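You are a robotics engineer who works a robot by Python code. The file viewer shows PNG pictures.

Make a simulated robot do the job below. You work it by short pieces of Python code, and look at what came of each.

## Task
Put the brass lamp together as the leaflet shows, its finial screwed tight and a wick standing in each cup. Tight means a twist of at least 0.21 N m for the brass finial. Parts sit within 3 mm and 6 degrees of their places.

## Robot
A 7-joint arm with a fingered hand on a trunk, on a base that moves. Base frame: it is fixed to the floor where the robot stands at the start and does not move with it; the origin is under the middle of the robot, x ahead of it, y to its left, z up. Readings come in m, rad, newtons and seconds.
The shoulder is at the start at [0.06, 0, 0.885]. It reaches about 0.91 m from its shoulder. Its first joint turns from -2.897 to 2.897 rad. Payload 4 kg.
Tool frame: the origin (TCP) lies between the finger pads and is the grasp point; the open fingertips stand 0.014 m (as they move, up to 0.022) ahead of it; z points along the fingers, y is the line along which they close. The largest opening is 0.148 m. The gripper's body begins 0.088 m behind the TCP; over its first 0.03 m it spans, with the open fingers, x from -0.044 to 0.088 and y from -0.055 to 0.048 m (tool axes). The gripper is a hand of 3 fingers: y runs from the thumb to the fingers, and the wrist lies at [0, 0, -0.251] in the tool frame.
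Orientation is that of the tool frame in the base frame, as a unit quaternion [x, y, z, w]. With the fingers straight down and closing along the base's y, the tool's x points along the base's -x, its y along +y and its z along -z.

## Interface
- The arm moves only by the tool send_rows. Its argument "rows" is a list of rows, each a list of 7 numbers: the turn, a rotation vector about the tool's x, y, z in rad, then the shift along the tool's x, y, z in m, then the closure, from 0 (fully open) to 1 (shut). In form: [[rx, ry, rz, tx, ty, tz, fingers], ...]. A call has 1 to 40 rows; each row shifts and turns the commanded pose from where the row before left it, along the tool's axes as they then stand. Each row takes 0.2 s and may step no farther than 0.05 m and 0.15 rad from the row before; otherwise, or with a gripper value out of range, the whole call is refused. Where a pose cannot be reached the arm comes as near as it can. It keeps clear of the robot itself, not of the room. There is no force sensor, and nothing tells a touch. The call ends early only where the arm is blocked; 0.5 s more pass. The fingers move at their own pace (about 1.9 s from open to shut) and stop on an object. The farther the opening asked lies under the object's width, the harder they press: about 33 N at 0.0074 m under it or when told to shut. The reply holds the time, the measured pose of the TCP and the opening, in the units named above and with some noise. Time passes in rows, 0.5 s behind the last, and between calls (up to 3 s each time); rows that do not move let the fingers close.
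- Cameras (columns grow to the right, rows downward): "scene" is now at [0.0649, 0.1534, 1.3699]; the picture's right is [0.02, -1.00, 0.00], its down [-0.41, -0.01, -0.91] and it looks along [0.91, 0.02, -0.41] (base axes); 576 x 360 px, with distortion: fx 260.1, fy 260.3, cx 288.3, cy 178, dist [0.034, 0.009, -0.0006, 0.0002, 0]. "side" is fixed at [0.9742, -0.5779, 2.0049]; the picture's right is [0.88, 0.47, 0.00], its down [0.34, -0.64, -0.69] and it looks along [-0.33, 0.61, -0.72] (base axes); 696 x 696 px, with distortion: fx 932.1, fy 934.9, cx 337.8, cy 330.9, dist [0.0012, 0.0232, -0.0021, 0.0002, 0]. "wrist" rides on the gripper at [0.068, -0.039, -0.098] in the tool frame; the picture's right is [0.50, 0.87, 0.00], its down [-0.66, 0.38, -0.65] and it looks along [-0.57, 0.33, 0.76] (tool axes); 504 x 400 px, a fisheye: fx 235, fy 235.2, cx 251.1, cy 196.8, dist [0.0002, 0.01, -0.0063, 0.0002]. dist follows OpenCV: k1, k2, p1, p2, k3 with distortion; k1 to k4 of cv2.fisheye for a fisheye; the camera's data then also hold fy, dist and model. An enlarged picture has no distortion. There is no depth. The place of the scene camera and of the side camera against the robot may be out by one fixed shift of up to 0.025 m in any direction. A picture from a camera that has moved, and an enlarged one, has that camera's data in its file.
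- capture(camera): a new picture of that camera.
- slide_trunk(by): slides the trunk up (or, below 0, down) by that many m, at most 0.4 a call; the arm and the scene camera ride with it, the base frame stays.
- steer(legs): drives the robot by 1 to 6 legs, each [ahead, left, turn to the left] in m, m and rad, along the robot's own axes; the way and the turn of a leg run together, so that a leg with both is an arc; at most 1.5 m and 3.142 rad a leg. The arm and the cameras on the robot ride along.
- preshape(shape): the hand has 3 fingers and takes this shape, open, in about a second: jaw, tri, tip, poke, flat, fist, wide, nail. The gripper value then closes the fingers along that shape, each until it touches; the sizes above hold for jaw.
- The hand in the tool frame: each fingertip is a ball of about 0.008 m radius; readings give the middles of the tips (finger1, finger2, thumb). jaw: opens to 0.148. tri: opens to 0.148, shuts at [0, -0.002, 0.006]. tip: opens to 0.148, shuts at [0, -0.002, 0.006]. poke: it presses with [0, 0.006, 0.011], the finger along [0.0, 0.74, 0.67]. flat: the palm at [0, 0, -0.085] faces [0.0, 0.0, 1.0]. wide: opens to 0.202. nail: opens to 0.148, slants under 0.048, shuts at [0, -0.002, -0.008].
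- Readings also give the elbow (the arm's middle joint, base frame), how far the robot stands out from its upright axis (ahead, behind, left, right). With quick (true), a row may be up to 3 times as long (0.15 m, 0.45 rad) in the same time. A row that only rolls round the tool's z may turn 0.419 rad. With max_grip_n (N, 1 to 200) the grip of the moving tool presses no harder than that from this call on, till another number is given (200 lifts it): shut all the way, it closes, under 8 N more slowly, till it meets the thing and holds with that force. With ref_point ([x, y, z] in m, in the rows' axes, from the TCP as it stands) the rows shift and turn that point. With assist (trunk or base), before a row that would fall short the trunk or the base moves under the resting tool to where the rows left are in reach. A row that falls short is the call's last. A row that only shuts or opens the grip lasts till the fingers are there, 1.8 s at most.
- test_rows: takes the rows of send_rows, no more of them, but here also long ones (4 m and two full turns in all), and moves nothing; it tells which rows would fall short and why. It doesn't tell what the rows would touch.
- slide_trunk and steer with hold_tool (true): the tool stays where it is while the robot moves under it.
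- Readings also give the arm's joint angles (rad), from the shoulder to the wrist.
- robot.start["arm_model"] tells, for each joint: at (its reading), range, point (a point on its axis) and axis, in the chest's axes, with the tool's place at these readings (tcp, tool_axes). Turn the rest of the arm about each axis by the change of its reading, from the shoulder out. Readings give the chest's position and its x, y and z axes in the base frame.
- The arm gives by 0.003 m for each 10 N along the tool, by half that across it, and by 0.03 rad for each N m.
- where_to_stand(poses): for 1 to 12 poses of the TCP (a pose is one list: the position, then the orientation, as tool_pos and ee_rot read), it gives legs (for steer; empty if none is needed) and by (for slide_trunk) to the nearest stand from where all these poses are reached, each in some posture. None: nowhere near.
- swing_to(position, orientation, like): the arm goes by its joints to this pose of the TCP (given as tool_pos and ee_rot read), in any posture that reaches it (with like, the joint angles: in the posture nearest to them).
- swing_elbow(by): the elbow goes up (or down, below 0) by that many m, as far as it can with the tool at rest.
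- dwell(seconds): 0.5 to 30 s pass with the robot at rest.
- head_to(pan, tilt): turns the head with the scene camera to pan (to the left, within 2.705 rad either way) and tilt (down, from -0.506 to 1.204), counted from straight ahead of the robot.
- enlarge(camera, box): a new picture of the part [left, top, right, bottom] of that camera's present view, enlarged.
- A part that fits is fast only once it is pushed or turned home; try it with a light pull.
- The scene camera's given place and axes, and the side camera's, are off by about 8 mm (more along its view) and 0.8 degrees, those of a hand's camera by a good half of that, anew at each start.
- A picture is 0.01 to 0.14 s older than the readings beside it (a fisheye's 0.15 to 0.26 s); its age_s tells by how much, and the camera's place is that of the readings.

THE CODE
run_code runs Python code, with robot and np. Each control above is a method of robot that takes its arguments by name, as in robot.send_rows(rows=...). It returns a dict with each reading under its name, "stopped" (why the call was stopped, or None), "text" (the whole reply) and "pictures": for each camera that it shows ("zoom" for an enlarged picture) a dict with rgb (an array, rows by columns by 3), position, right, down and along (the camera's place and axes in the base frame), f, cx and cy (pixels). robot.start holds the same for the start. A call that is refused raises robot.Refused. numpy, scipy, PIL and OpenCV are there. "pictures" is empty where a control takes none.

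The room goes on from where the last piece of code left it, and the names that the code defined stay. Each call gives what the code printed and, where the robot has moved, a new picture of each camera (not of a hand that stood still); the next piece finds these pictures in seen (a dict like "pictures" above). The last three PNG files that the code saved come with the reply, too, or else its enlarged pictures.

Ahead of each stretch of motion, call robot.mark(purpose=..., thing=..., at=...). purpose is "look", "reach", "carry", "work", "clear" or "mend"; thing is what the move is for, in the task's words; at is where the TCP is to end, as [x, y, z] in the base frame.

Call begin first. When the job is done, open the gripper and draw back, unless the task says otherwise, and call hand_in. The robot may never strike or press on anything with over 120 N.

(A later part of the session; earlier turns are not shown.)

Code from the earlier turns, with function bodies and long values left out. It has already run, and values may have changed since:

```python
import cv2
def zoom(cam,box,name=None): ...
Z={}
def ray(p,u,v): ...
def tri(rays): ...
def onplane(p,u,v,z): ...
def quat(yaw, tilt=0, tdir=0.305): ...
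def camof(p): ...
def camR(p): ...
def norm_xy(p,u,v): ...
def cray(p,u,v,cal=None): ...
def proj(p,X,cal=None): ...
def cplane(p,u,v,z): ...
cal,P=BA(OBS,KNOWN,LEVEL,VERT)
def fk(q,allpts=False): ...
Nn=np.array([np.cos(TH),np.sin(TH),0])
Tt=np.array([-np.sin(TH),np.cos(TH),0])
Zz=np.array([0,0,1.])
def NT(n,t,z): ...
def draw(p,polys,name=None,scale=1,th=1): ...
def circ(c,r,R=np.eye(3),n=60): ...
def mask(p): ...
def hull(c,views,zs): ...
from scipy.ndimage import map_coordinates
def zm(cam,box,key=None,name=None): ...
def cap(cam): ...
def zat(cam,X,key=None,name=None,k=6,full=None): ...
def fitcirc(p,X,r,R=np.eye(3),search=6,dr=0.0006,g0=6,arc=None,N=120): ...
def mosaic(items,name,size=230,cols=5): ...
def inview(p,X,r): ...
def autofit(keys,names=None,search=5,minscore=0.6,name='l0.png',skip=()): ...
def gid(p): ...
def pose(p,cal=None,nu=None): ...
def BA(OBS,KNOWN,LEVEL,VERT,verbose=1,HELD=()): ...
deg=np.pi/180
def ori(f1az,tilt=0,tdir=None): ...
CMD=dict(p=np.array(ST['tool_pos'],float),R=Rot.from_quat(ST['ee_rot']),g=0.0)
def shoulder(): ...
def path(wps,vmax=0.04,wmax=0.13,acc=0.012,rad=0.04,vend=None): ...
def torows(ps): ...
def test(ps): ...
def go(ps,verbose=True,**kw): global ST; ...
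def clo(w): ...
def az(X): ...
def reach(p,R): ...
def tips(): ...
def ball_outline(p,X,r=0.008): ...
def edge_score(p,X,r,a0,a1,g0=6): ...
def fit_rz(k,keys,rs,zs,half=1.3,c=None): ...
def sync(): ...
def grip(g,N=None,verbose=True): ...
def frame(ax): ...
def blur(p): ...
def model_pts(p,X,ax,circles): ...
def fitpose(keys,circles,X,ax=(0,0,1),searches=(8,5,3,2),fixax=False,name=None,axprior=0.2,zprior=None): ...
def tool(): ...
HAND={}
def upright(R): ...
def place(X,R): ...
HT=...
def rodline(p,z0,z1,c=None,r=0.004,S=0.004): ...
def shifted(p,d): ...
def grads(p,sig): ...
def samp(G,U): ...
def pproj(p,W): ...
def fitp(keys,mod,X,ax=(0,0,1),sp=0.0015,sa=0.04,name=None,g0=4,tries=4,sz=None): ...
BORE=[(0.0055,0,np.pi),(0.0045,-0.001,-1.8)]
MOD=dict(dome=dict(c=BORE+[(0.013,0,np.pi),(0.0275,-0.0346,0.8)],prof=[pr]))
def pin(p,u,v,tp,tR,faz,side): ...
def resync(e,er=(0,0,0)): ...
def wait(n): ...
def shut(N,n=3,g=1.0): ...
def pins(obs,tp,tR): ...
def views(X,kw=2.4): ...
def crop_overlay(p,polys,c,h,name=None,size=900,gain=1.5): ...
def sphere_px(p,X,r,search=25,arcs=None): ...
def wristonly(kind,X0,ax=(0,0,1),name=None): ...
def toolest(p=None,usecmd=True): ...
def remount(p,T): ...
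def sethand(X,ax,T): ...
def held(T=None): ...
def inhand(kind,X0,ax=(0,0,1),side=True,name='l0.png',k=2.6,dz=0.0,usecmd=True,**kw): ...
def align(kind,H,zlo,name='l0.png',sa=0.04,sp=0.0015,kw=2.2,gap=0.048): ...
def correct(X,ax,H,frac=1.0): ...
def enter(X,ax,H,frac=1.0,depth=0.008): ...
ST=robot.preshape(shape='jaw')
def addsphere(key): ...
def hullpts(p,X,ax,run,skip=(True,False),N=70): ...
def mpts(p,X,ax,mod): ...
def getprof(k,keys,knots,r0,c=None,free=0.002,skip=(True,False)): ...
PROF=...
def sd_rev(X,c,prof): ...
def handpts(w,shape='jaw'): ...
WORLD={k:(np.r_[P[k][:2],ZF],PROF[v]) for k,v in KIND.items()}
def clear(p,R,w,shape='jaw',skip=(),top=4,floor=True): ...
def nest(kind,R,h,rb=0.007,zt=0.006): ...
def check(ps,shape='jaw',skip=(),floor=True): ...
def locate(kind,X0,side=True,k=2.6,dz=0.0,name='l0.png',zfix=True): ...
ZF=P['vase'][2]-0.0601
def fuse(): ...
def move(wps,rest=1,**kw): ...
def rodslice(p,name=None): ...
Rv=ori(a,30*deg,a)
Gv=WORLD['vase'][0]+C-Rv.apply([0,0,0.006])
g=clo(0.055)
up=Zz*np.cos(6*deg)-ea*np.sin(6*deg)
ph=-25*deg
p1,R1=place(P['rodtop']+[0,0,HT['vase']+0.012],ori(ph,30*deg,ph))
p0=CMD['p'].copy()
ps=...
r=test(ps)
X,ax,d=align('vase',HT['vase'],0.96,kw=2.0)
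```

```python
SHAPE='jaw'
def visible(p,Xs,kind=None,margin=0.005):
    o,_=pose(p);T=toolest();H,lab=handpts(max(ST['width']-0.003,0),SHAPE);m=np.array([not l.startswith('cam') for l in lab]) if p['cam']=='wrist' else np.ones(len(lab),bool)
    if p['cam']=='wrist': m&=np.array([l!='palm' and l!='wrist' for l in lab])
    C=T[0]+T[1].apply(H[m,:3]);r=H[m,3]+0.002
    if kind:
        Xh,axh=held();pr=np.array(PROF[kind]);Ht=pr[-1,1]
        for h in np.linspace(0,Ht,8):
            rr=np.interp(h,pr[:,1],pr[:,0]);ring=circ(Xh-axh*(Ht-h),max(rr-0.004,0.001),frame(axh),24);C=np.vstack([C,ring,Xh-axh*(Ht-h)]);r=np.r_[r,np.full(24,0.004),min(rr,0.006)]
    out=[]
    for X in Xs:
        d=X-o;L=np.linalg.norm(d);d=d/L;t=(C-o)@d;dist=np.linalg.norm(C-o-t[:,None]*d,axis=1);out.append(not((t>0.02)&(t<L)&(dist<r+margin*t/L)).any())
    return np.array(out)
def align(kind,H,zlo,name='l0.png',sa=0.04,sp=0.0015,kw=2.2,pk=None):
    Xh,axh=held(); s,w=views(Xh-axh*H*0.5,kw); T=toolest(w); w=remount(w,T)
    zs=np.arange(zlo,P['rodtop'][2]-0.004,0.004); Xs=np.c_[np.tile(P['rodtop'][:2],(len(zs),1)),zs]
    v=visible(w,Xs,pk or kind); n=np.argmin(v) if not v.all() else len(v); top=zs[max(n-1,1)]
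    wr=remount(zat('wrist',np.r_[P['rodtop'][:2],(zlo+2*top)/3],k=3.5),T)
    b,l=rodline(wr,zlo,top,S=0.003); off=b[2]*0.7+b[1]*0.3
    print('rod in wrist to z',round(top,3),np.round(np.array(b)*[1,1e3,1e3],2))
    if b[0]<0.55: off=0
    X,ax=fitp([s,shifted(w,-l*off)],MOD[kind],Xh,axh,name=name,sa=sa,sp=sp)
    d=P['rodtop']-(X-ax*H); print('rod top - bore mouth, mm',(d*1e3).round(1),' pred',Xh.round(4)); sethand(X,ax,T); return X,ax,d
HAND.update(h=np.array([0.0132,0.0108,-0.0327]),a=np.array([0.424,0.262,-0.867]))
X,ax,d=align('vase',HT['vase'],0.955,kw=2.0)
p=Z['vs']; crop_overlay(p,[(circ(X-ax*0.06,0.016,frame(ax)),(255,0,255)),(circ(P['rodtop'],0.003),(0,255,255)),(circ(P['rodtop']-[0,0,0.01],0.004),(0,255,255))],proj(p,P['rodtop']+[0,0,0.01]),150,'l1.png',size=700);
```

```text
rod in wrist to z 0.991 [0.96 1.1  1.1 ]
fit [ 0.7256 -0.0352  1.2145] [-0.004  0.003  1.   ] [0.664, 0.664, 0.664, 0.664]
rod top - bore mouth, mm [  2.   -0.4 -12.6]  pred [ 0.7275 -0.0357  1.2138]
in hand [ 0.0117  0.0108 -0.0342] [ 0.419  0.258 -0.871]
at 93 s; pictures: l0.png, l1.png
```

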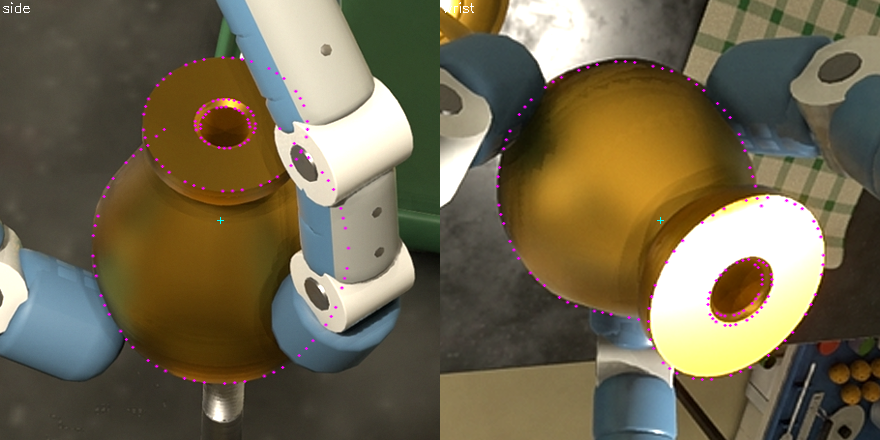

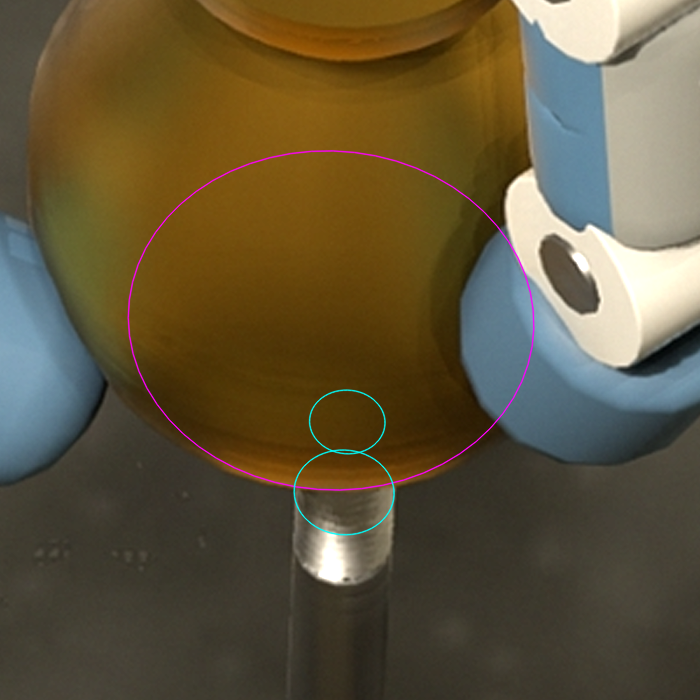

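```python
def enter(X,ax,H,frac=1.0,depth=0.008):
    p,R=correct(X,ax,H,frac); g=CMD['g']
    move([(p+[0,0,0.005],R,g),(p-[0,0,depth],R,g,0.004)],vmax=0.006,acc=0.004,rad=0.002)
X=X+[0.0003,0,0]; ax=np.array([-0.001,-0.003,1.0])
enter(X,ax,HT['vase'],1.0,0.010)
X,ax,d=align('vase',HT['vase'],0.955,kw=2.0)
print(rodline(Z['vs'],1.085,1.115,S=0.002)[0])
```

```text
t 95.1 rows 7 pos [0.7326, -0.0336, 1.1553] err mm [0.4 1.6 0.7] mrad [ 4.   2.5 -0.4] w 0.0437 tips [[0.02, 0.0121, 0.0048], [-0.0262, 0.0159, 0.0052], [-0.0006, -0.0274, 0.004]] q [-0.471, 0.597, -1.087, 1.534, 0.675, 0.834, 0.742] elbow [0.356, 0.2071, 1.4189] trunk [-0.583, 0.007]
rod in wrist to z 0.959 [0.96 1.35 1.35]
fit [ 0.7279 -0.0355  1.1927] [-0.  0.  1.] [0.674, 0.674, 0.674, 0.674]
rod top - bore mouth, mm [-0.1 -0.2  9.3]  pred [ 0.728  -0.0355  1.1921]
in hand [ 0.0116  0.0108 -0.0341] [ 0.421  0.262 -0.868]
(np.float64(0.39478162730418187), np.float64(-5.0000000000003384e-05), np.float64(4.999999999999731e-05))
at 95 s; pictures: scene, wrist, side, l0.png
```

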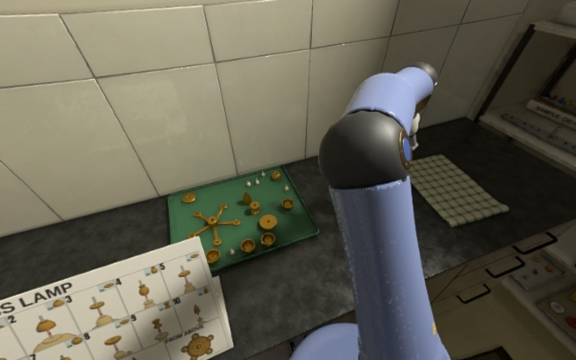

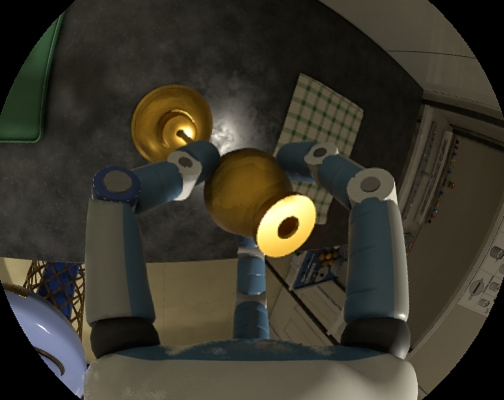

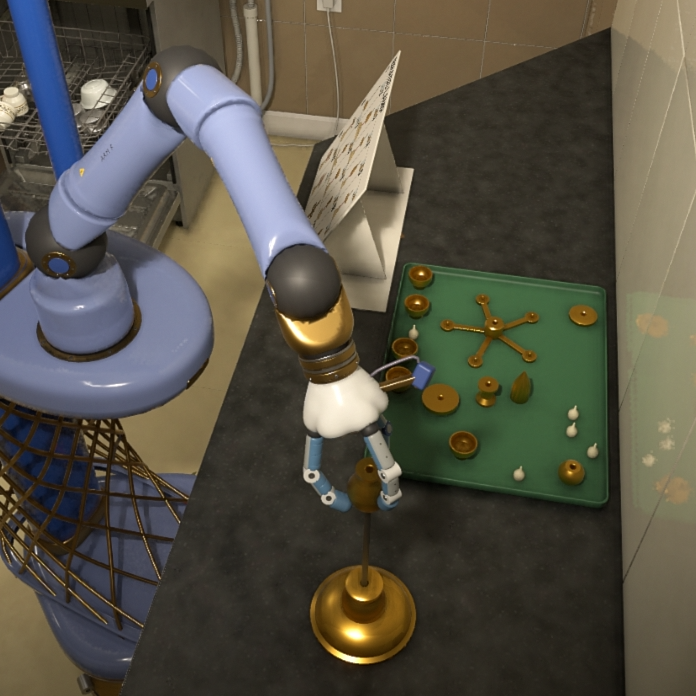

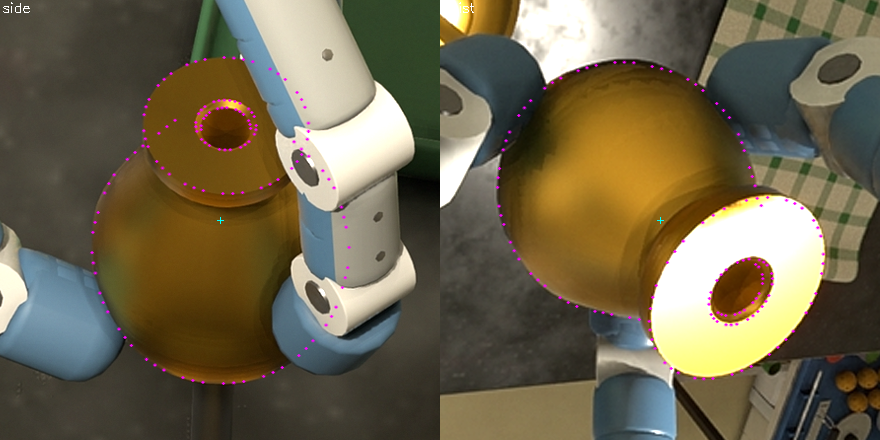

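```python
WORLD['rod']=(P['rodbot'],[(0.004,0),(0.004,P['rodtop'][2]-P['rodbot'][2])])
T=toolest()
for dz in np.arange(0.06,0.11,0.005):
    print(round(dz,3),[c for c in clear(T[0]-[0,0,dz],T[1],0.04) if c[0]=='rod'])
arms=[np.degrees(np.arctan2(*(P['p%d'%i]-P['hub'])[1::-1])) for i in range(1,6)];print(np.round(arms,1),[round(np.linalg.norm((P['p%d'%i]-P['hub'])[:2]),4) for i in range(1,6)])
```

```text
0.06 [('rod', 10.1, 'f2.0')]
0.065 [('rod', 10.1, 'f2.0')]
0.07 [('rod', 8.7, 'f1.2')]
0.075 [('rod', 4.7, 'f1.2')]
0.08 [('rod', 1.4, 'f1.2')]
0.085 [('rod', -3.0, 'f1.2')]
0.09 [('rod', -6.9, 'f1.2')]
0.095 [('rod', -7.9, 'f1.2')]
0.1 [('rod', -9.5, 'f1.2')]
0.105 [('rod', -9.5, 'f1.2')]
[  52.8  -18.9  -91.2 -162.9  125.3] [np.float64(0.0774), np.float64(0.0783), np.float64(0.0781), np.float64(0.0785), np.float64(0.0776)]
at 95 s; pictures: none, as the robot has not moved
```

```python
move([(CMD['p']-[0,0,0.074],CMD['R'],1.0)],vmax=0.014,acc=0.005,rest=0)
robot.mark(purpose="clear", thing="vase (step 4)", at=[0.72,0.02,1.12])
grip(clo(0.068),200)
WORLD['L_vase']=(P['rodbot']+[0,0,0.0447],PROF['vase'])
LC=np.array([NT(0.589,t,1.121) for t in np.linspace(0.315,0.73,15)])
def armclear(p,R,sw=40*deg):
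    S=shoulder();W=np.array(p)+R.apply([0,0,-0.251]);d=W-S;L=np.linalg.norm(d);u=d/L;x=(L*L+0.339**2-0.3255**2)/(2*L);h=np.sqrt(max(0.339**2-x*x,0))
    l=np.cross(Zz,u);l/=np.linalg.norm(l);v=np.cross(u,l);E=S+u*x+h*(v*np.cos(sw)+l*np.sin(sw))
    A=np.vstack([np.linspace(S,E,12),np.linspace(E,W,12)]);return round(float(np.linalg.norm(A[:,None]-LC,axis=-1).min()-0.045)*1e3)
ah=az(P['hub']); Rs=ori(17*deg,2.5*deg,ah); Gs=np.r_[P['hub'][:2],ZF+0.0185]-Rs.apply([0,0,0.006]); g=clo(0.046)
p0=CMD['p'].copy()
ps=path([(p0+[0.002,0.03,0.03],CMD['R'],clo(0.068)),(np.array([0.70,0.22,1.10]),ori(0,12*deg,0),g),(Gs+[0,-0.01,0.11],Rs,g),(Gs+[0,0,0.03],Rs,g)],acc=0.009,rad=0.06)
check(ps); print(reach(Gs,Rs),armclear(Gs,Rs),clear(Gs,Rs,0.046)); r=test(ps+[(Gs,Rs,g)])
zat('side',P['rodbot']+[0,0,0.07],'t6','l0.png',k=4);
```

```text
t 97.0 rows 8 pos [0.7317, -0.0356, 1.0817] err mm [-0.5 -0.4  1.1] mrad [3.6 2.7 1.6] w 0.0439 tips [[0.02, 0.0121, 0.0048], [-0.0262, 0.0159, 0.0052], [-0.0006, -0.0274, 0.004]] q [-0.417, 0.644, -0.967, 1.663, 0.77, 0.648, 0.651] elbow [0.3731, 0.2026, 1.4061] trunk [-0.583, 0.007]
t 98.4 rows 1 pos [0.7323, -0.0349, 1.0815] err mm [0.1 0.3 0.9] mrad [5.5 2.8 2. ] w 0.069 tips [[0.0367, 0.0212, 0.0055], [-0.0364, 0.0209, 0.0054], [0.0003, -0.0419, 0.0061]] q [-0.414, 0.646, -0.965, 1.662, 0.77, 0.648, 0.649] elbow [0.372, 0.207, 1.4082] trunk [-0.583, 0.007]
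rows 21 reach 0.6464 [('rod', (13.4, 'f2.0', 1)), ('hub', (19.1, 'f2.0', 20)), ('arm3_42', (34.6, 'f2.0', 20)), ('arm3_30', (34.7, 'f2.0', 20)), ('arm5_42', (35.3, 'th.0', 20))]
0.6460989940568954 34 [('arm3_42', 4.6, 'f2.0'), ('arm3_30', 4.9, 'f2.0'), ('arm5_42', 5.3, 'th.0'), ('arm5_30', 5.9, 'th.0')]
every row is in reach
fingertips at the last pose, as now bent (base frame): [[0.733, 0.54, 0.885], [0.684, 0.487, 0.881], [0.663, 0.556, 0.882]]
at 98 s; pictures: scene, wrist, side, l0.png
```

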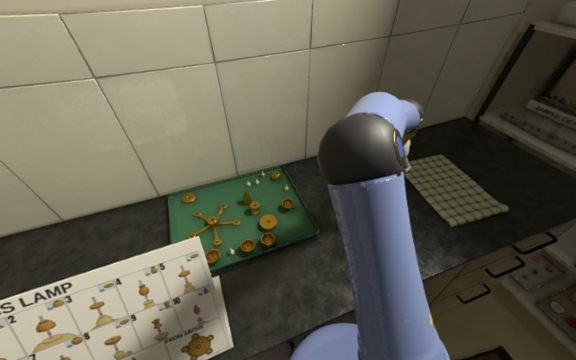

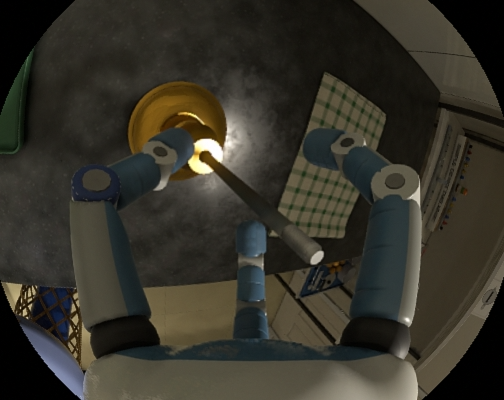

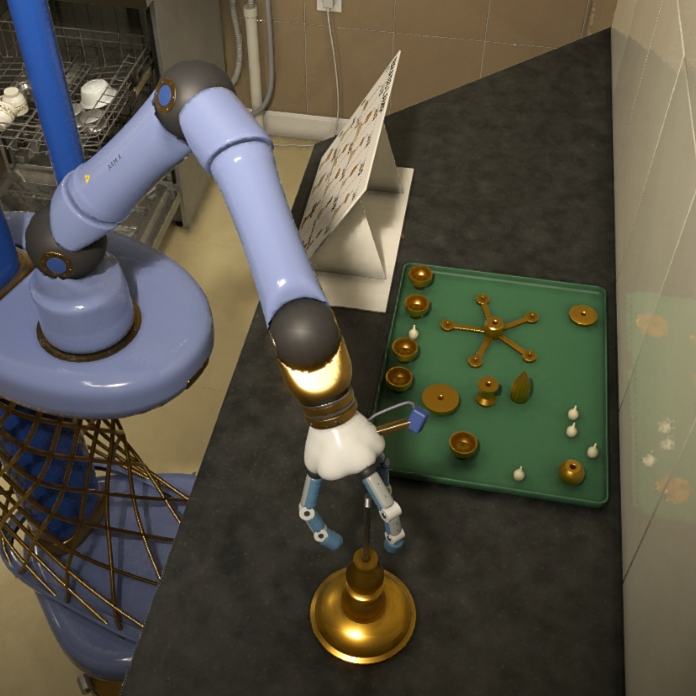

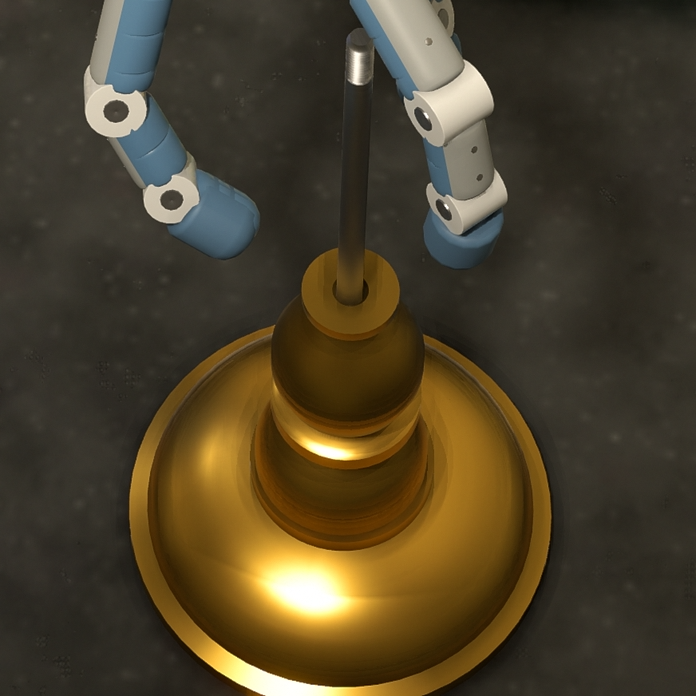

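```python
w=zat('wrist',P['rodtop']-[0,0,0.010],'thread',k=5.5)
crop_overlay(w,[(np.array([P['rodtop'],P['rodtop']-[0,0,0.02]]),(255,0,255))],proj(w,P['rodtop']-[0,0,0.01]),250,'l0.png',gain=1.6)
def lampcheck(z,r,name=None):
    X=np.r_[P['rodtop'][:2],z]; p=zat('side',X,k=6); c,rr,s,E=fitcirc(p,X,r,search=10,dr=0); x=cplane(p,*c,z)-X
    o,_=pose(p); h=(X-o)[:2]/np.linalg.norm((X-o)[:2]); k=(o[2]-z)/np.linalg.norm((X-o)[:2])
    print('z',round(z,4),'side offset mm',round(float(np.cross(h,x[:2]))*1e3,2),'as height mm',round(float(x[:2]@h)*k*1e3,2),'score',round(s,2)); return p,c,E,'%.3f'%z
it=[lampcheck(P['rodbot'][2]+0.1047,0.015),lampcheck(P['rodtop'][2],0.003)]
Xc=NT(0.575,0.16,0.86); a1=zat('side',Xc,k=6); a2=zat('scene',Xc,k=5)
gx=np.stack(np.meshgrid(np.linspace(-0.035,0.035,200),np.linspace(-0.035,0.035,200)),-1).reshape(-1,2)
for z in np.arange(0.855,0.866,0.001):
    X=np.c_[Xc[:2]+gx,np.full(len(gx),z)];v=[]
    for p in (a1,a2):
        U=pproj(p,X);im=map_coordinates(p['rgb'].mean(-1),[U[:,1],U[:,0]],order=1).reshape(200,200).astype(np.float32);im=cv2.GaussianBlur(im,(0,0),1.5)-cv2.GaussianBlur(im,(0,0),8);v.append(im.ravel())
    print(round(z,3),round(np.corrcoef(*v)[0,1],2),end='; ')
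```

```text
z 1.0045 side offset mm -0.45 as height mm 1.63 score 0.72
z 1.1419 side offset mm 0.03 as height mm 1.05 score 0.48
0.855 -0.01; 0.856 -0.01; 0.857 -0.0; 0.858 0.03; 0.859 0.06; 0.86 0.08; 0.861 0.07; 0.862 0.05; 0.863 0.02; 0.864 -0.02; 0.865 -0.06; 0.866 -0.09;
at 98 s; pictures: l0.png
```

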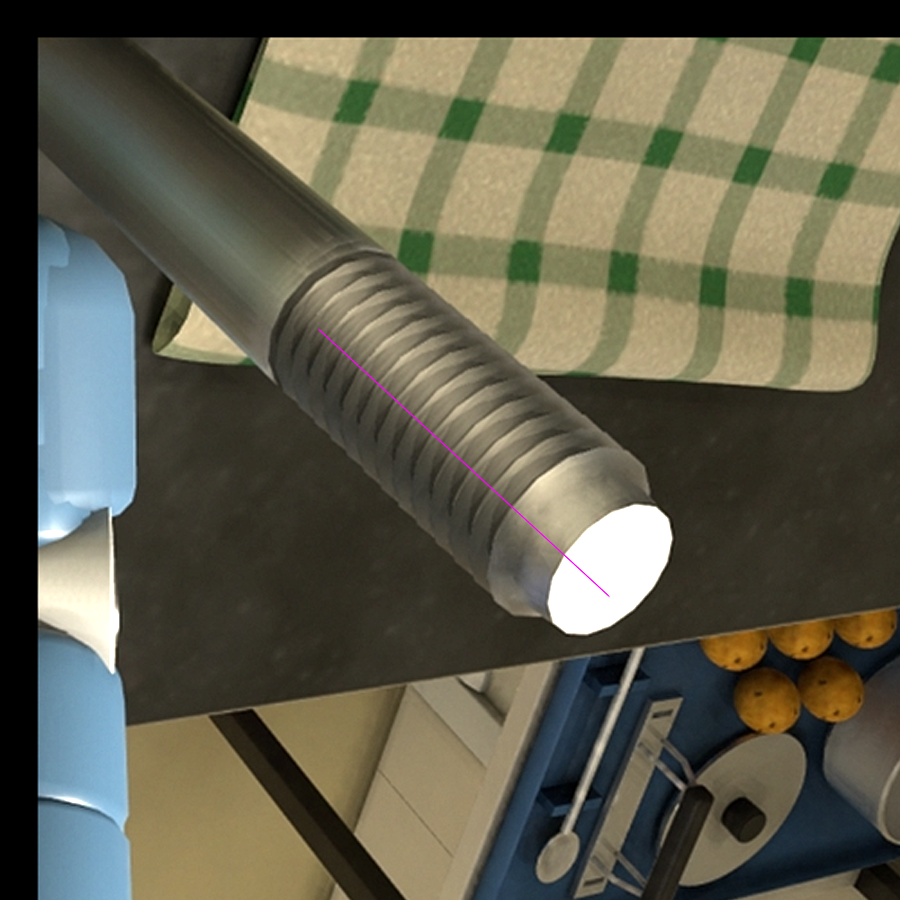

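```python
ZC=0.8605
Rs=ori(17*deg); Gs=np.r_[P['hub'][:2],ZF+0.0185]-Rs.apply([0,0,0.006])
ps=path([(p0+[0.002,0.03,0.03],CMD['R'],clo(0.068)),(np.array([0.70,0.22,1.10]),ori(0,12*deg,0),g),(Gs+[0,-0.01,0.11],Rs,g),(Gs+[0,0,0.028],Rs,g)],acc=0.009,rad=0.06)
check(ps); r=test(ps+[(Gs,Rs,g)]); assert 'every row' in r['text']
robot.mark(purpose="reach", thing="five-armed star (moved aside to free the far disc)", at=list(map(float,Gs)))
go(ps+[ps[-1]])
MOD['hub']=dict(c=BORE+[(0.014,0,np.pi),(0.016,-0.002,1.5)])
def fuse(gain=0.4):
    f=cap('wrist'); T=toolest(f,usecmd=False); p=(2*T[0]+fk(np.array(ST['joint angles']))[0]+ST['chest position'])/3
    e=p-CMD['p']; er=(T[1]*CMD['R'].inv()).as_rotvec(); resync(e*gain,er*gain*0.5); print('resync',(e*1e3).round(1),(er*1e3).round(1))
fuse()
X=locate('hub',P['hub'],k=3)
it=[lampcheck(P['rodbot'][2]+0.1047,0.015),lampcheck(P['rodtop'][2],0.003),lampcheck(ZC+0.006,0.069)]; mosaic(it,'l1.png',size=300,cols=3)
```

```text
rows 21 reach 0.6575 [('rod', (13.3, 'f2.0', 1)), ('hub', (18.4, 'f2.0', 20)), ('arm3_42', (33.6, 'f2.0', 20)), ('arm5_42', (33.6, 'th.0', 20)), ('arm3_30', (33.7, 'f2.0', 20))]
every row is in reach
fingertips at the last pose, as now bent (base frame): [[0.734, 0.54, 0.883], [0.684, 0.487, 0.883], [0.663, 0.557, 0.883]]
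t 102.9 rows 22 pos [0.6944, 0.5295, 0.9176] err mm [0.8 1.7 1.3] mrad [-1.8 -0.8 -1.3] w 0.0459 tips [[0.027, 0.0151, 0.0059], [-0.0273, 0.015, 0.0065], [-0.0001, -0.031, 0.0061]] q [-0.768, 1.354, -0.648, 0.476, 0.641, 1.405, 1.236] elbow [0.4155, 0.3573, 1.1929] trunk [-0.583, 0.007]
resync [0.1 1.9 1.4] [-0.9 -0.5 -0.6]
fit [0.6929 0.5273 0.8861] [ 0.002 -0.001  1.   ] [0.814, 0.813]
seen - map, mm [-0.1  1.9  0. ]
z 1.0045 side offset mm -0.45 as height mm 1.59 score 0.8
z 1.1419 side offset mm -0.03 as height mm 1.12 score 0.85
z 0.8665 side offset mm 0.73 as height mm -1.07 score 0.43
at 103 s; pictures: scene, wrist, side, l0.png, l1.png
```

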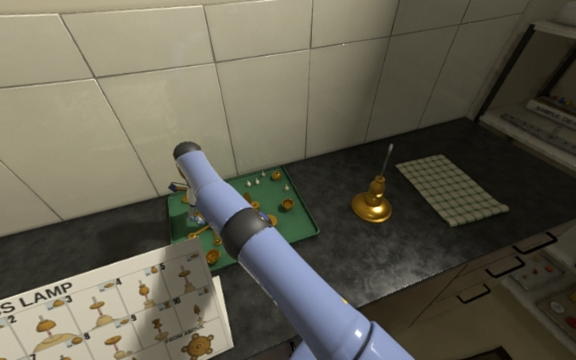

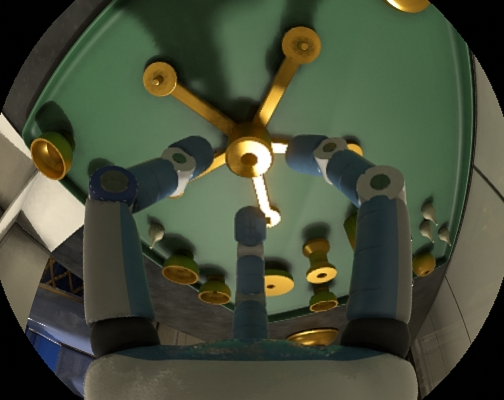

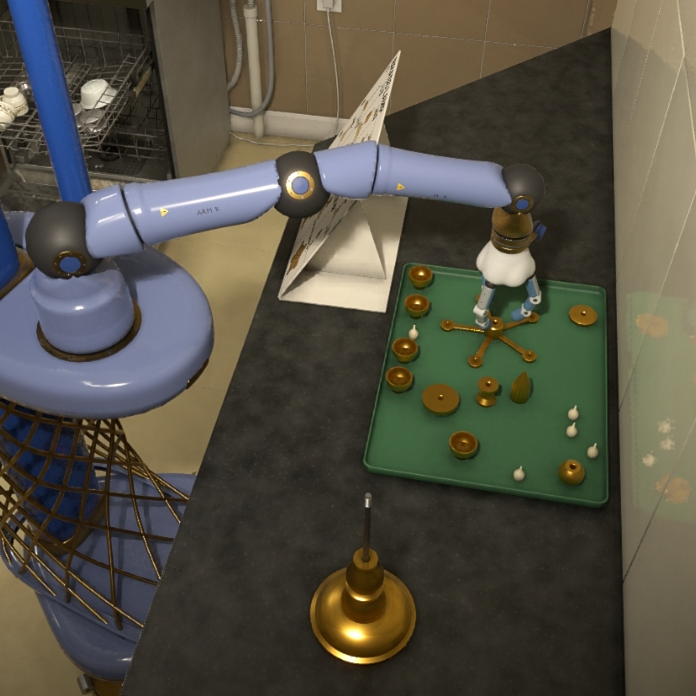

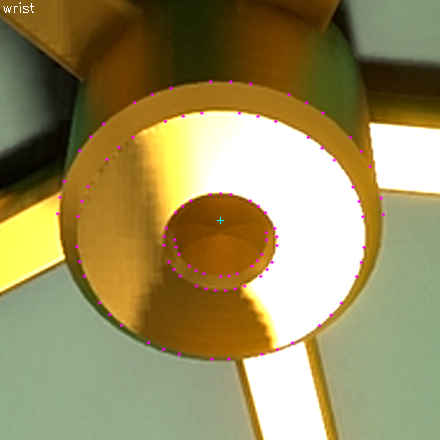

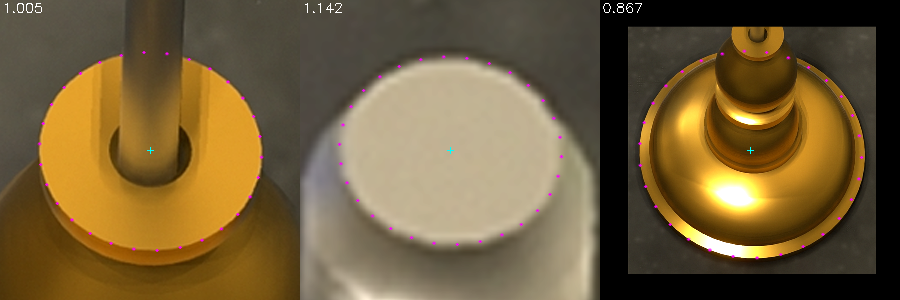

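```python
def updatelamp(z=None,r=0.003):
    z=P['rodtop'][2] if z is None else z
    X=np.r_[P['rodtop'][:2],z]; p=zat('side',X,k=6); c,rr,s,E=fitcirc(p,X,r,search=12,dr=0); d=cplane(p,*c,z)-X
    print('lamp moved mm',(d*1e3).round(2),round(s,2))
    if s>0.7:
        P['rodtop']=P['rodtop']+d;P['rodbot']=P['rodbot']+d
        for k in WORLD:
            if k[:2]=='L_' or k in('rod','base'): WORLD[k]=(WORLD[k][0]+d,WORLD[k][1])
updatelamp()
move([(Gs,Rs,g)],vmax=0.010,acc=0.005,rest=0)
shut(30,n=3)
for k in [k for k in WORLD if k.startswith('arm') or k in('hub','p1','p2','p3','p4','p5')]: del WORLD[k]
Xs=NT(0.535,0.04,ZC)
robot.mark(purpose="carry", thing="five-armed star (moved aside to free the far disc)", at=[float(Xs[0]),float(Xs[1]),0.885])
move([(CMD['p']+[-0.002,-0.002,0.02],Rs,1.0)],vmax=0.008,acc=0.004)
HAND.update(h=Rs.inv().apply(P['hub']-Gs),a=np.array([0,0,-1.]))
X,ax=inhand('hub',*held(),usecmd=False,sp=0.002,sa=0.05)
```

```text
lamp moved mm [-0.28  0.7   0.  ] 0.85
t 104.2 rows 5 pos [0.6946, 0.527, 0.8891] err mm [ 1.  -0.8  0.8] mrad [-1.8 -0.8 -1.3] w 0.0459 tips [[0.027, 0.0151, 0.0059], [-0.0273, 0.015, 0.0065], [-0.0001, -0.031, 0.0061]] q [-0.77, 1.386, -0.637, 0.501, 0.641, 1.353, 1.227] elbow [0.4148, 0.3617, 1.1847] trunk [-0.583, 0.007]
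t 105.7 rows 3 pos [0.6948, 0.5269, 0.8888] err mm [ 1.2 -0.9  0.5] mrad [-1.8 -0.8 -1.3] w 0.0274 tips [[0.0163, 0.0092, 0.0052], [-0.0191, 0.0127, 0.0048], [-0.0008, -0.0197, 0.0056]] q [-0.77, 1.386, -0.637, 0.501, 0.642, 1.353, 1.225] elbow [0.4148, 0.3617, 1.1847] trunk [-0.583, 0.007]
t 106.9 rows 5 pos [0.6917, 0.5263, 0.9092] err mm [0.1 0.5 0.9] mrad [-1.  -2.6 -1.3] w 0.0275 tips [[0.016, 0.0099, 0.0034], [-0.0194, 0.011, 0.0053], [-0.0008, -0.0197, 0.0056]] q [-0.789, 1.328, -0.637, 0.565, 0.632, 1.354, 1.208] elbow [0.413, 0.3635, 1.2] trunk [-0.583, 0.007]
fit [0.6897 0.5246 0.9103] [-0.057 -0.019  0.998] [0.717, 0.717, 0.717, 0.717]
in hand [-0.0025 -0.0001 -0.0006] [-0.053 -0.027 -0.998]
at 107 s; pictures: scene, wrist, side, l0.png
```

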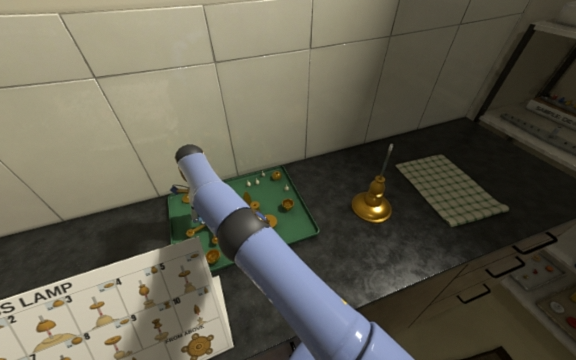

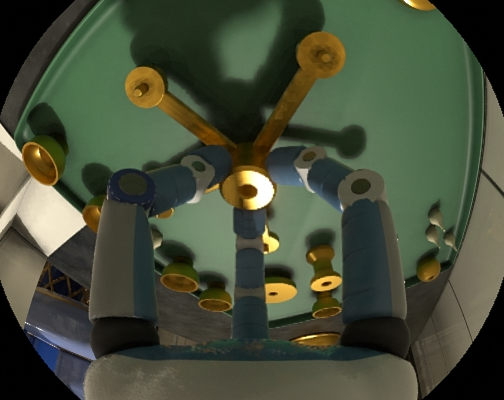

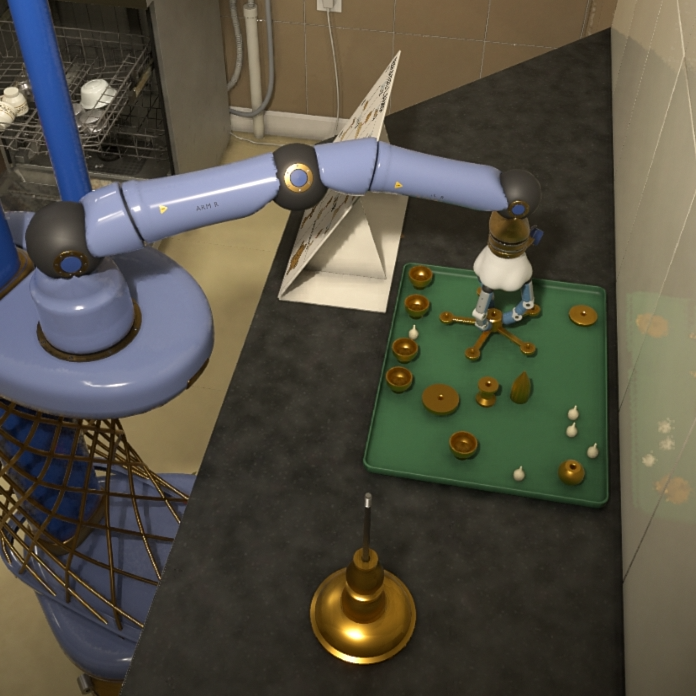

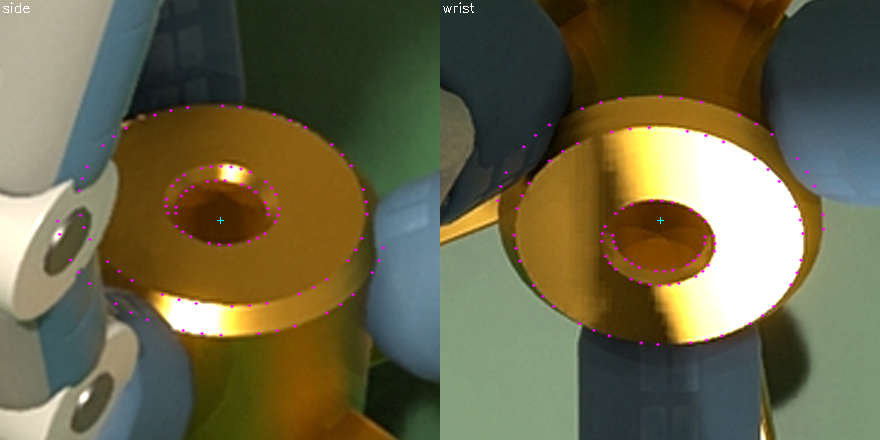

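```python
p1,R1=place(Xs+[0,0,HT['hub']],ori(0*deg)); p0=CMD['p'].copy()
ps=path([(p0+[-0.008,-0.012,0.055],upright(Rs),1.0,0.02),(NT(0.70,0.17,0.968),upright(ori(8*deg)),1.0),(p1+[0,0,0.07],R1,1.0),(p1+[0,0,0.012],R1,1.0,0.02),(p1+[0,0,-0.001],R1,1.0,0.005)],vmax=0.035,acc=0.007,rad=0.05)
check(ps,floor=False); print([ (round(float(p@Nn),3),round(float(p@Tt),3),round(float(p[2]),3)) for p,_,_ in ps]); r=test(ps); assert 'every row' in r['text']
go(ps)
zat('side',Xs,'t9','l0.png',k=3.5);
```

```text
rows 22 reach 0.6563 [('cupD', (57.7, 'f1.0', 10)), ('cupC', (63.0, 'th.0', 8)), ('rim', (68.6, 'f1.1', 21)), ('dish', (74.8, 'f1.0', 8)), ('spool', (83.1, 'f1.1', 7))]
[(0.813, 0.301, 0.915), (0.811, 0.299, 0.928), (0.807, 0.295, 0.946), (0.8, 0.288, 0.958), (0.787, 0.273, 0.964), (0.767, 0.25, 0.965), (0.745, 0.223, 0.966), (0.722, 0.197, 0.967), (0.698, 0.172, 0.967), (0.673, 0.149, 0.966), (0.646, 0.127, 0.964), (0.619, 0.106, 0.962), (0.592, 0.084, 0.96), (0.566, 0.063, 0.958), (0.547, 0.048, 0.954), (0.539, 0.042, 0.944), (0.537, 0.04, 0.926), (0.537, 0.04, 0.909), (0.537, 0.04, 0.899), (0.537, 0.04, 0.894), (0.537, 0.04, 0.889), (0.537, 0.04, 0.885)]
every row is in reach
fingertips at the last pose, as now bent (base frame): [[0.521, 0.194, 0.88], [0.49, 0.175, 0.881], [0.492, 0.212, 0.881]]
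t 111.8 rows 22 pos [0.5017, 0.1942, 0.8844] err mm [-0.7 -0.7 -0.7] mrad [ 0.2 -0.4  2.8] w 0.0277 tips [[0.0153, 0.0078, 0.0042], [-0.0194, 0.011, 0.0053], [-0.0008, -0.0197, 0.0056]] q [-0.775, 0.674, -0.733, 2.218, 0.822, 0.618, 0.461] elbow [0.3443, 0.2878, 1.3935] trunk [-0.583, 0.007]
at 112 s; pictures: scene, wrist, side, l0.png
```

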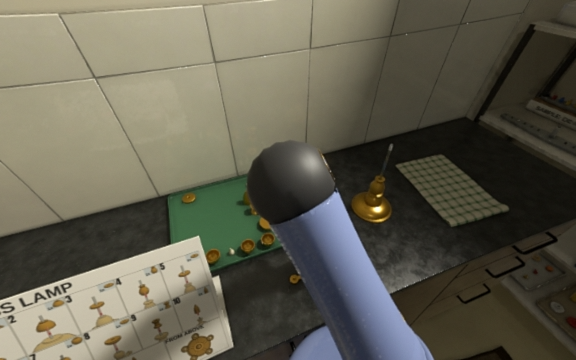

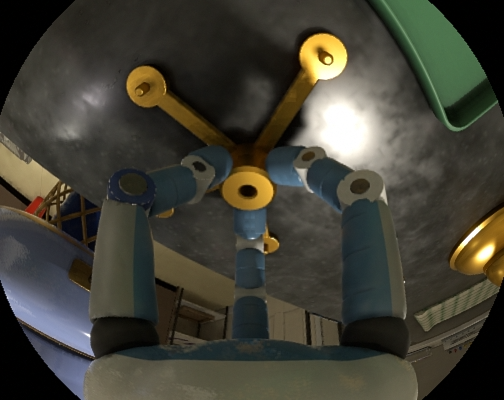

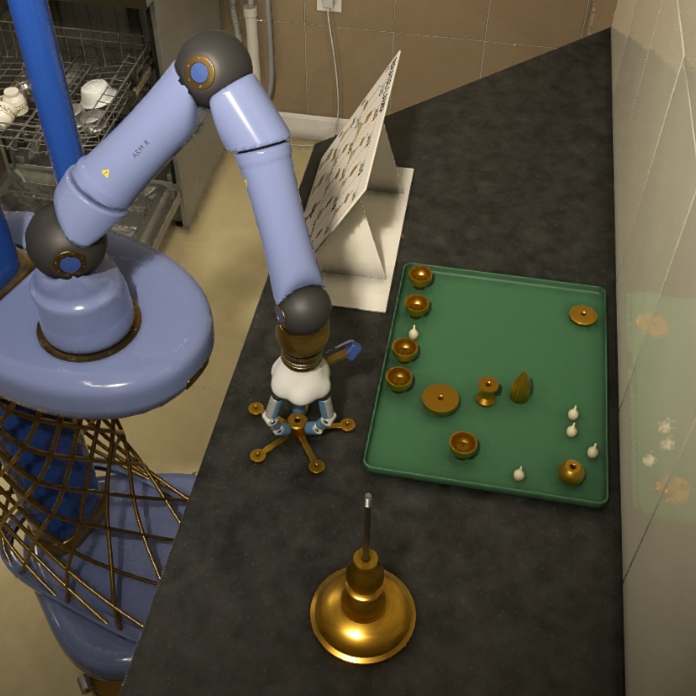

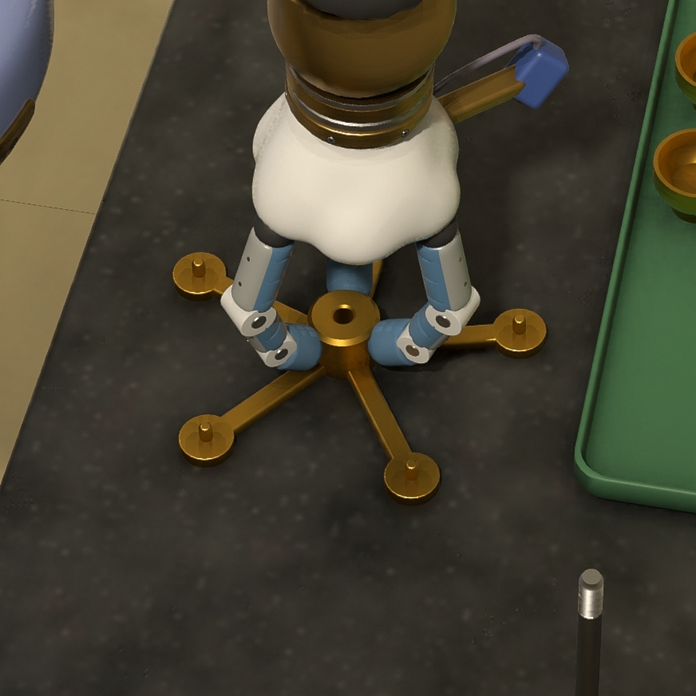

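```python
robot.mark(purpose="clear", thing="five-armed star (moved aside to free the far disc)", at=[float(Xs[0]),float(Xs[1]),0.95])
grip(clo(0.05),200)
WORLD['hub']=(Xs.copy(),PROF['hub'])
a=az(P['discF']); ea=np.array([np.cos(a),np.sin(a),0]); print(a/deg)
Rd=ori(a,40*deg,a)
def hook(M,lat,R=None):
    "pose and closure that put the middle of the two near fingertips at M, each lat to the side"
    R=R or Rd; r=lat/np.cos(30*deg); mid=-0.5*r*np.array([np.cos(30*deg),np.sin(30*deg),0])+[0,0,0.006]
    return np.array(M)-R.apply(mid),R,clo(2*(r-0.008))
M0=np.r_[P['discF'][:2],ZF+0.0102]+ea*0.012
for lat in (0.034,0.03,0.022):
    p,R,g=hook(M0,lat); print(lat,0.148*(1-g),reach(p,R).round(4),armclear(p,R),clear(p,R,0.148*(1-g)))
Dt=NT(0.795,0.28,ZF+0.0102); M1=Dt+ea*0.02
for u in np.linspace(0,1,5):
    p,R,g=hook(M0*(1-u)+M1*u,0.022); print(reach(p,R).round(3),armclear(p,R),clear(p,R,0.148*(1-g),skip=['discF']))
print(reach(np.r_[Dt[:2],0.865],ori(0)),armclear(np.r_[Dt[:2],0.865],ori(0)))
```

```text
t 112.9 rows 1 pos [0.5017, 0.1943, 0.8841] err mm [-0.7 -0.6 -1. ] mrad [2.1 0.1 2.7] w 0.0505 tips [[0.0288, 0.0163, 0.0053], [-0.0291, 0.017, 0.0055], [0.0001, -0.0328, 0.0066]] q [-0.773, 0.675, -0.731, 2.218, 0.822, 0.62, 0.459] elbow [0.3425, 0.2857, 1.3976] trunk [-0.583, 0.007]
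36.81763575848644
0.034 0.06251963660978911 0.6853 34 [('wall', -11.6, 'f1.1'), ('floor', 2.2, 'f2.0'), ('rim', 2.4, 'f2.0'), ('discF', 4.3, 'f2.0')]
0.03 0.053282032302755085 0.6837 35 [('wall', -7.8, 'f1.1'), ('discF', 0.7, 'f2.0'), ('floor', 2.2, 'f2.0'), ('rim', 3.7, 'f2.0')]
0.022 0.03480682368868706 0.6805 35 [('discF', -5.4, 'f2.0'), ('wall', 0.1, 'f1.1'), ('floor', 2.2, 'f2.0'), ('rim', 6.5, 'f2.0')]
0.68 35 [('wall', 0.1, 'f1.1'), ('floor', 2.2, 'f2.0'), ('rim', 6.5, 'f2.0'), ('leaflet', 172.5, 'wrist')]
0.635 5 [('floor', 2.2, 'f2.0'), ('rim', 34.3, 'f1.0'), ('wall', 41.1, 'f1.1'), ('fin', 105.5, 'palm')]
0.589 8 [('floor', 2.2, 'f2.0'), ('rim', 68.3, 'th.1'), ('fin', 81.0, 'f2.1'), ('wall', 82.2, 'f1.1')]
0.544 9 [('floor', 2.2, 'f2.0'), ('cupB', 63.8, 'palm'), ('leaflet', 66.3, 'wrist'), ('fin', 67.2, 'f2.1')]
0.498 19 [('floor', 2.2, 'f2.0'), ('w5', 40.0, 'palm'), ('cupB', 46.1, 'palm'), ('cupC', 51.0, 'palm')]
0.6298101522899796 32
at 113 s; pictures: scene, wrist, side
```

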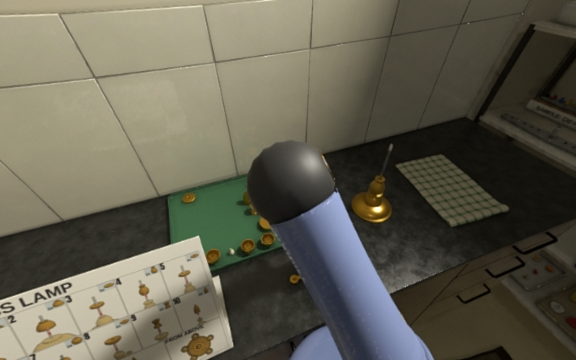

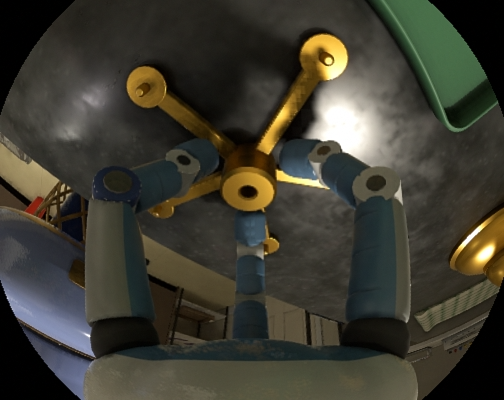

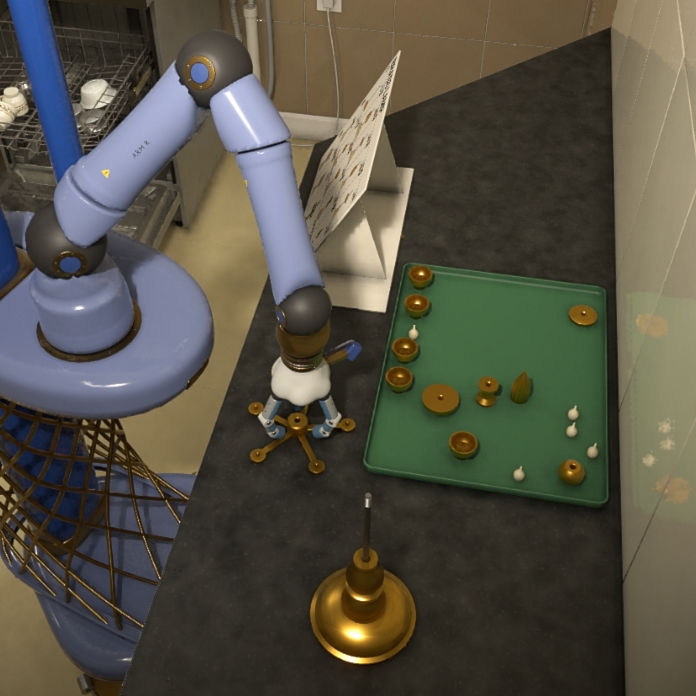

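```python
for tl in (45,47,49):
  for off in (0.0,0.003,0.005):
    R=ori(a,tl*deg,a); M0=np.r_[P['discF'][:2],ZF+0.0098]+ea*off
    p,R,g=hook(M0,0.0335,R); print(tl,off,round(0.148*(1-g),4),reach(p,R).round(4),armclear(p,R),clear(p,R,0.148*(1-g)))
M0=np.r_[P['discF'][:2],ZF+0.0098]+ea*0.003; Dt=NT(0.795,0.275,ZF+0.0098); M1=Dt+ea*0.004
def dragpose(u,lat=0.029):
    tl=np.interp(u,[0,0.55,1],[47,22,16]); return hook(M0*(1-u)+M1*u+[0,0,0.0007*min(u/0.55,1)],lat,ori(a,tl*deg,a))
for u in np.linspace(0,1,9):
    p,R,g=dragpose(u); print(round(u,2),reach(p,R).round(3),armclear(p,R),clear(p,R,0.148*(1-g),skip=['discF'],top=3))
```

```text
45 0.0 0.0614 0.6572 13 [('discF', 1.7, 'f2.0'), ('floor', 1.8, 'f2.0'), ('wall', 5.1, 'f1.1'), ('rim', 13.8, 'f2.0')]
45 0.003 0.0614 0.6602 18 [('floor', 1.8, 'f2.0'), ('discF', 1.8, 'th.0'), ('wall', 2.3, 'f1.1'), ('rim', 11.0, 'f2.0')]
45 0.005 0.0614 0.6621 23 [('wall', 0.4, 'f1.1'), ('floor', 1.8, 'f2.0'), ('discF', 2.1, 'th.0'), ('rim', 9.1, 'f2.0')]
47 0.0 0.0614 0.6513 6 [('discF', 1.7, 'f2.0'), ('floor', 1.8, 'f2.0'), ('wall', 6.5, 'f1.0'), ('rim', 13.8, 'f2.0')]
47 0.003 0.0614 0.6542 9 [('floor', 1.8, 'f2.0'), ('discF', 1.8, 'f2.0'), ('wall', 3.7, 'f1.0'), ('rim', 11.0, 'f2.0')]
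47 0.005 0.0614 0.6562 12 [('floor', 1.8, 'f2.0'), ('wall', 1.8, 'f1.0'), ('discF', 2.1, 'th.0'), ('rim', 9.1, 'f2.0')]
49 0.0 0.0614 0.6457 0 [('discF', 1.7, 'th.0'), ('floor', 1.8, 'f2.0'), ('wall', 7.9, 'f1.0'), ('rim', 13.8, 'f2.0')]
49 0.003 0.0614 0.6486 3 [('floor', 1.8, 'f2.0'), ('discF', 1.8, 'th.0'), ('wall', 5.1, 'f1.0'), ('rim', 11.0, 'f2.0')]
49 0.005 0.0614 0.6506 5 [('floor', 1.8, 'f2.0'), ('discF', 2.1, 'th.0'), ('wall', 3.2, 'f1.0'), ('rim', 9.1, 'f2.0')]
0.0 0.653 7 [('floor', 1.8, 'f2.0'), ('wall', 8.0, 'f1.1'), ('rim', 12.5, 'f2.0')]
0.12 0.646 6 [('floor', 2.0, 'f2.0'), ('wall', 24.1, 'f1.1'), ('rim', 27.4, 'f1.0')]
0.25 0.642 12 [('floor', 2.1, 'f2.0'), ('rim', 36.4, 'f1.0'), ('wall', 40.6, 'f1.1')]
0.38 0.639 19 [('floor', 2.3, 'f2.0'), ('rim', 50.5, 'f1.0'), ('wall', 57.4, 'f1.1')]
0.5 0.638 26 [('floor', 2.4, 'f2.0'), ('rim', 66.7, 'f1.0'), ('wall', 74.7, 'f1.1')]
0.62 0.627 31 [('floor', 2.5, 'f2.0'), ('fin', 66.7, 'f2.1'), ('rim', 80.9, 'th.1')]
0.75 0.611 34 [('floor', 2.5, 'f2.0'), ('fin', 62.4, 'f2.1'), ('spool', 67.4, 'f2.1')]
0.88 0.594 39 [('floor', 2.5, 'f2.0'), ('spool', 55.2, 'f2.1'), ('fin', 62.6, 'f2.1')]
1.0 0.577 41 [('floor', 2.5, 'f2.0'), ('spool', 48.3, 'f2.1'), ('cupB', 51.7, 'th.1')]
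at 113 s; pictures: none, as the robot has not moved
```

```python
b=a+15*deg; eb=np.array([np.cos(b),np.sin(b),0])
M0=np.r_[P['discF'][:2],ZF+0.0098]+eb*0.003; M1=Dt+eb*0.004
def dragpose(u,lat=0.029):
    tl=np.interp(u,[0,0.55,1],[48,24,16]); bb=b-u*7*deg; return hook(M0*(1-u)+M1*u+[0,0,0.0007*min(u/0.55,1)],lat,ori(bb,tl*deg,bb))
p,R,g=dragpose(0,0.0335); print(reach(p,R).round(4),armclear(p,R),clear(p,R,0.148*(1-g)))
for u in np.linspace(0,1,9):
    p_,R_,g_=dragpose(u); print(round(u,2),reach(p_,R_).round(3),armclear(p_,R_),armclear(p_,R_,55*deg),clear(p_,R_,0.148*(1-g_),skip=['discF'],top=3))
p0=CMD['p'].copy()
ps=path([(p0+[0,0,0.09],CMD['R'],clo(0.055)),(NT(0.74,0.17,1.02),ori(25*deg,22*deg,30*deg),g),(p+[-0.012,-0.01,0.08],ori(b,45*deg,b),g),(p+[-0.002,-0.001,0.02],R,g)],acc=0.009,rad=0.06)
check(ps); print([armclear(x,y) for x,y,_ in ps]); r=test(ps+[(p,R,g)])
```

```text
0.6589 45 [('floor', 1.8, 'f2.0'), ('discF', 1.8, 'f2.0'), ('rim', 3.6, 'f2.0'), ('wall', 9.4, 'f1.0')]
0.0 0.657 43 38 [('floor', 1.8, 'f2.0'), ('rim', 6.2, 'f2.0'), ('wall', 13.1, 'f1.1')]
0.12 0.648 33 23 [('floor', 2.0, 'f2.0'), ('rim', 27.9, 'f2.0'), ('wall', 29.7, 'f1.1')]
0.25 0.641 30 17 [('floor', 2.1, 'f2.0'), ('rim', 41.2, 'f1.0'), ('wall', 46.5, 'f1.1')]
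0.38 0.636 31 16 [('floor', 2.3, 'f2.0'), ('rim', 55.8, 'f1.0'), ('wall', 63.5, 'f1.1')]
0.5 0.633 34 18 [('floor', 2.4, 'f2.0'), ('rim', 72.4, 'f1.0'), ('fin', 74.9, 'f2.1')]
0.62 0.622 38 20 [('floor', 2.5, 'f2.0'), ('fin', 64.7, 'f2.1'), ('rim', 85.5, 'th.1')]
0.75 0.607 39 20 [('floor', 2.5, 'f2.0'), ('fin', 59.1, 'f2.1'), ('spool', 68.9, 'f2.1')]
0.88 0.593 43 22 [('floor', 2.5, 'f2.0'), ('spool', 55.3, 'f2.1'), ('fin', 59.4, 'f2.1')]
1.0 0.578 44 25 [('floor', 2.5, 'f2.0'), ('spool', 46.9, 'f2.1'), ('cupB', 47.6, 'th.1')]
rows 22 reach 0.6543 [('hub', (7.6, 'f2.0', 0)), ('wall', (11.6, 'f1.0', 21)), ('floor', (13.4, 'f1.0', 0)), ('rim', (14.7, 'f2.0', 21)), ('discF', (15.6, 'f2.0', 21))]
[198, 206, 217, 227, 226, 214, 202, 191, 180, 169, 157, 144, 128, 115, 101, 88, 74, 60, 47, 41, 39, 39]
every row is in reach
fingertips at the last pose, as now bent (base frame): [[0.841, 0.662, 0.913], [0.844, 0.619, 0.877], [0.8, 0.655, 0.877]]
at 113 s; pictures: scene, wrist, side
```

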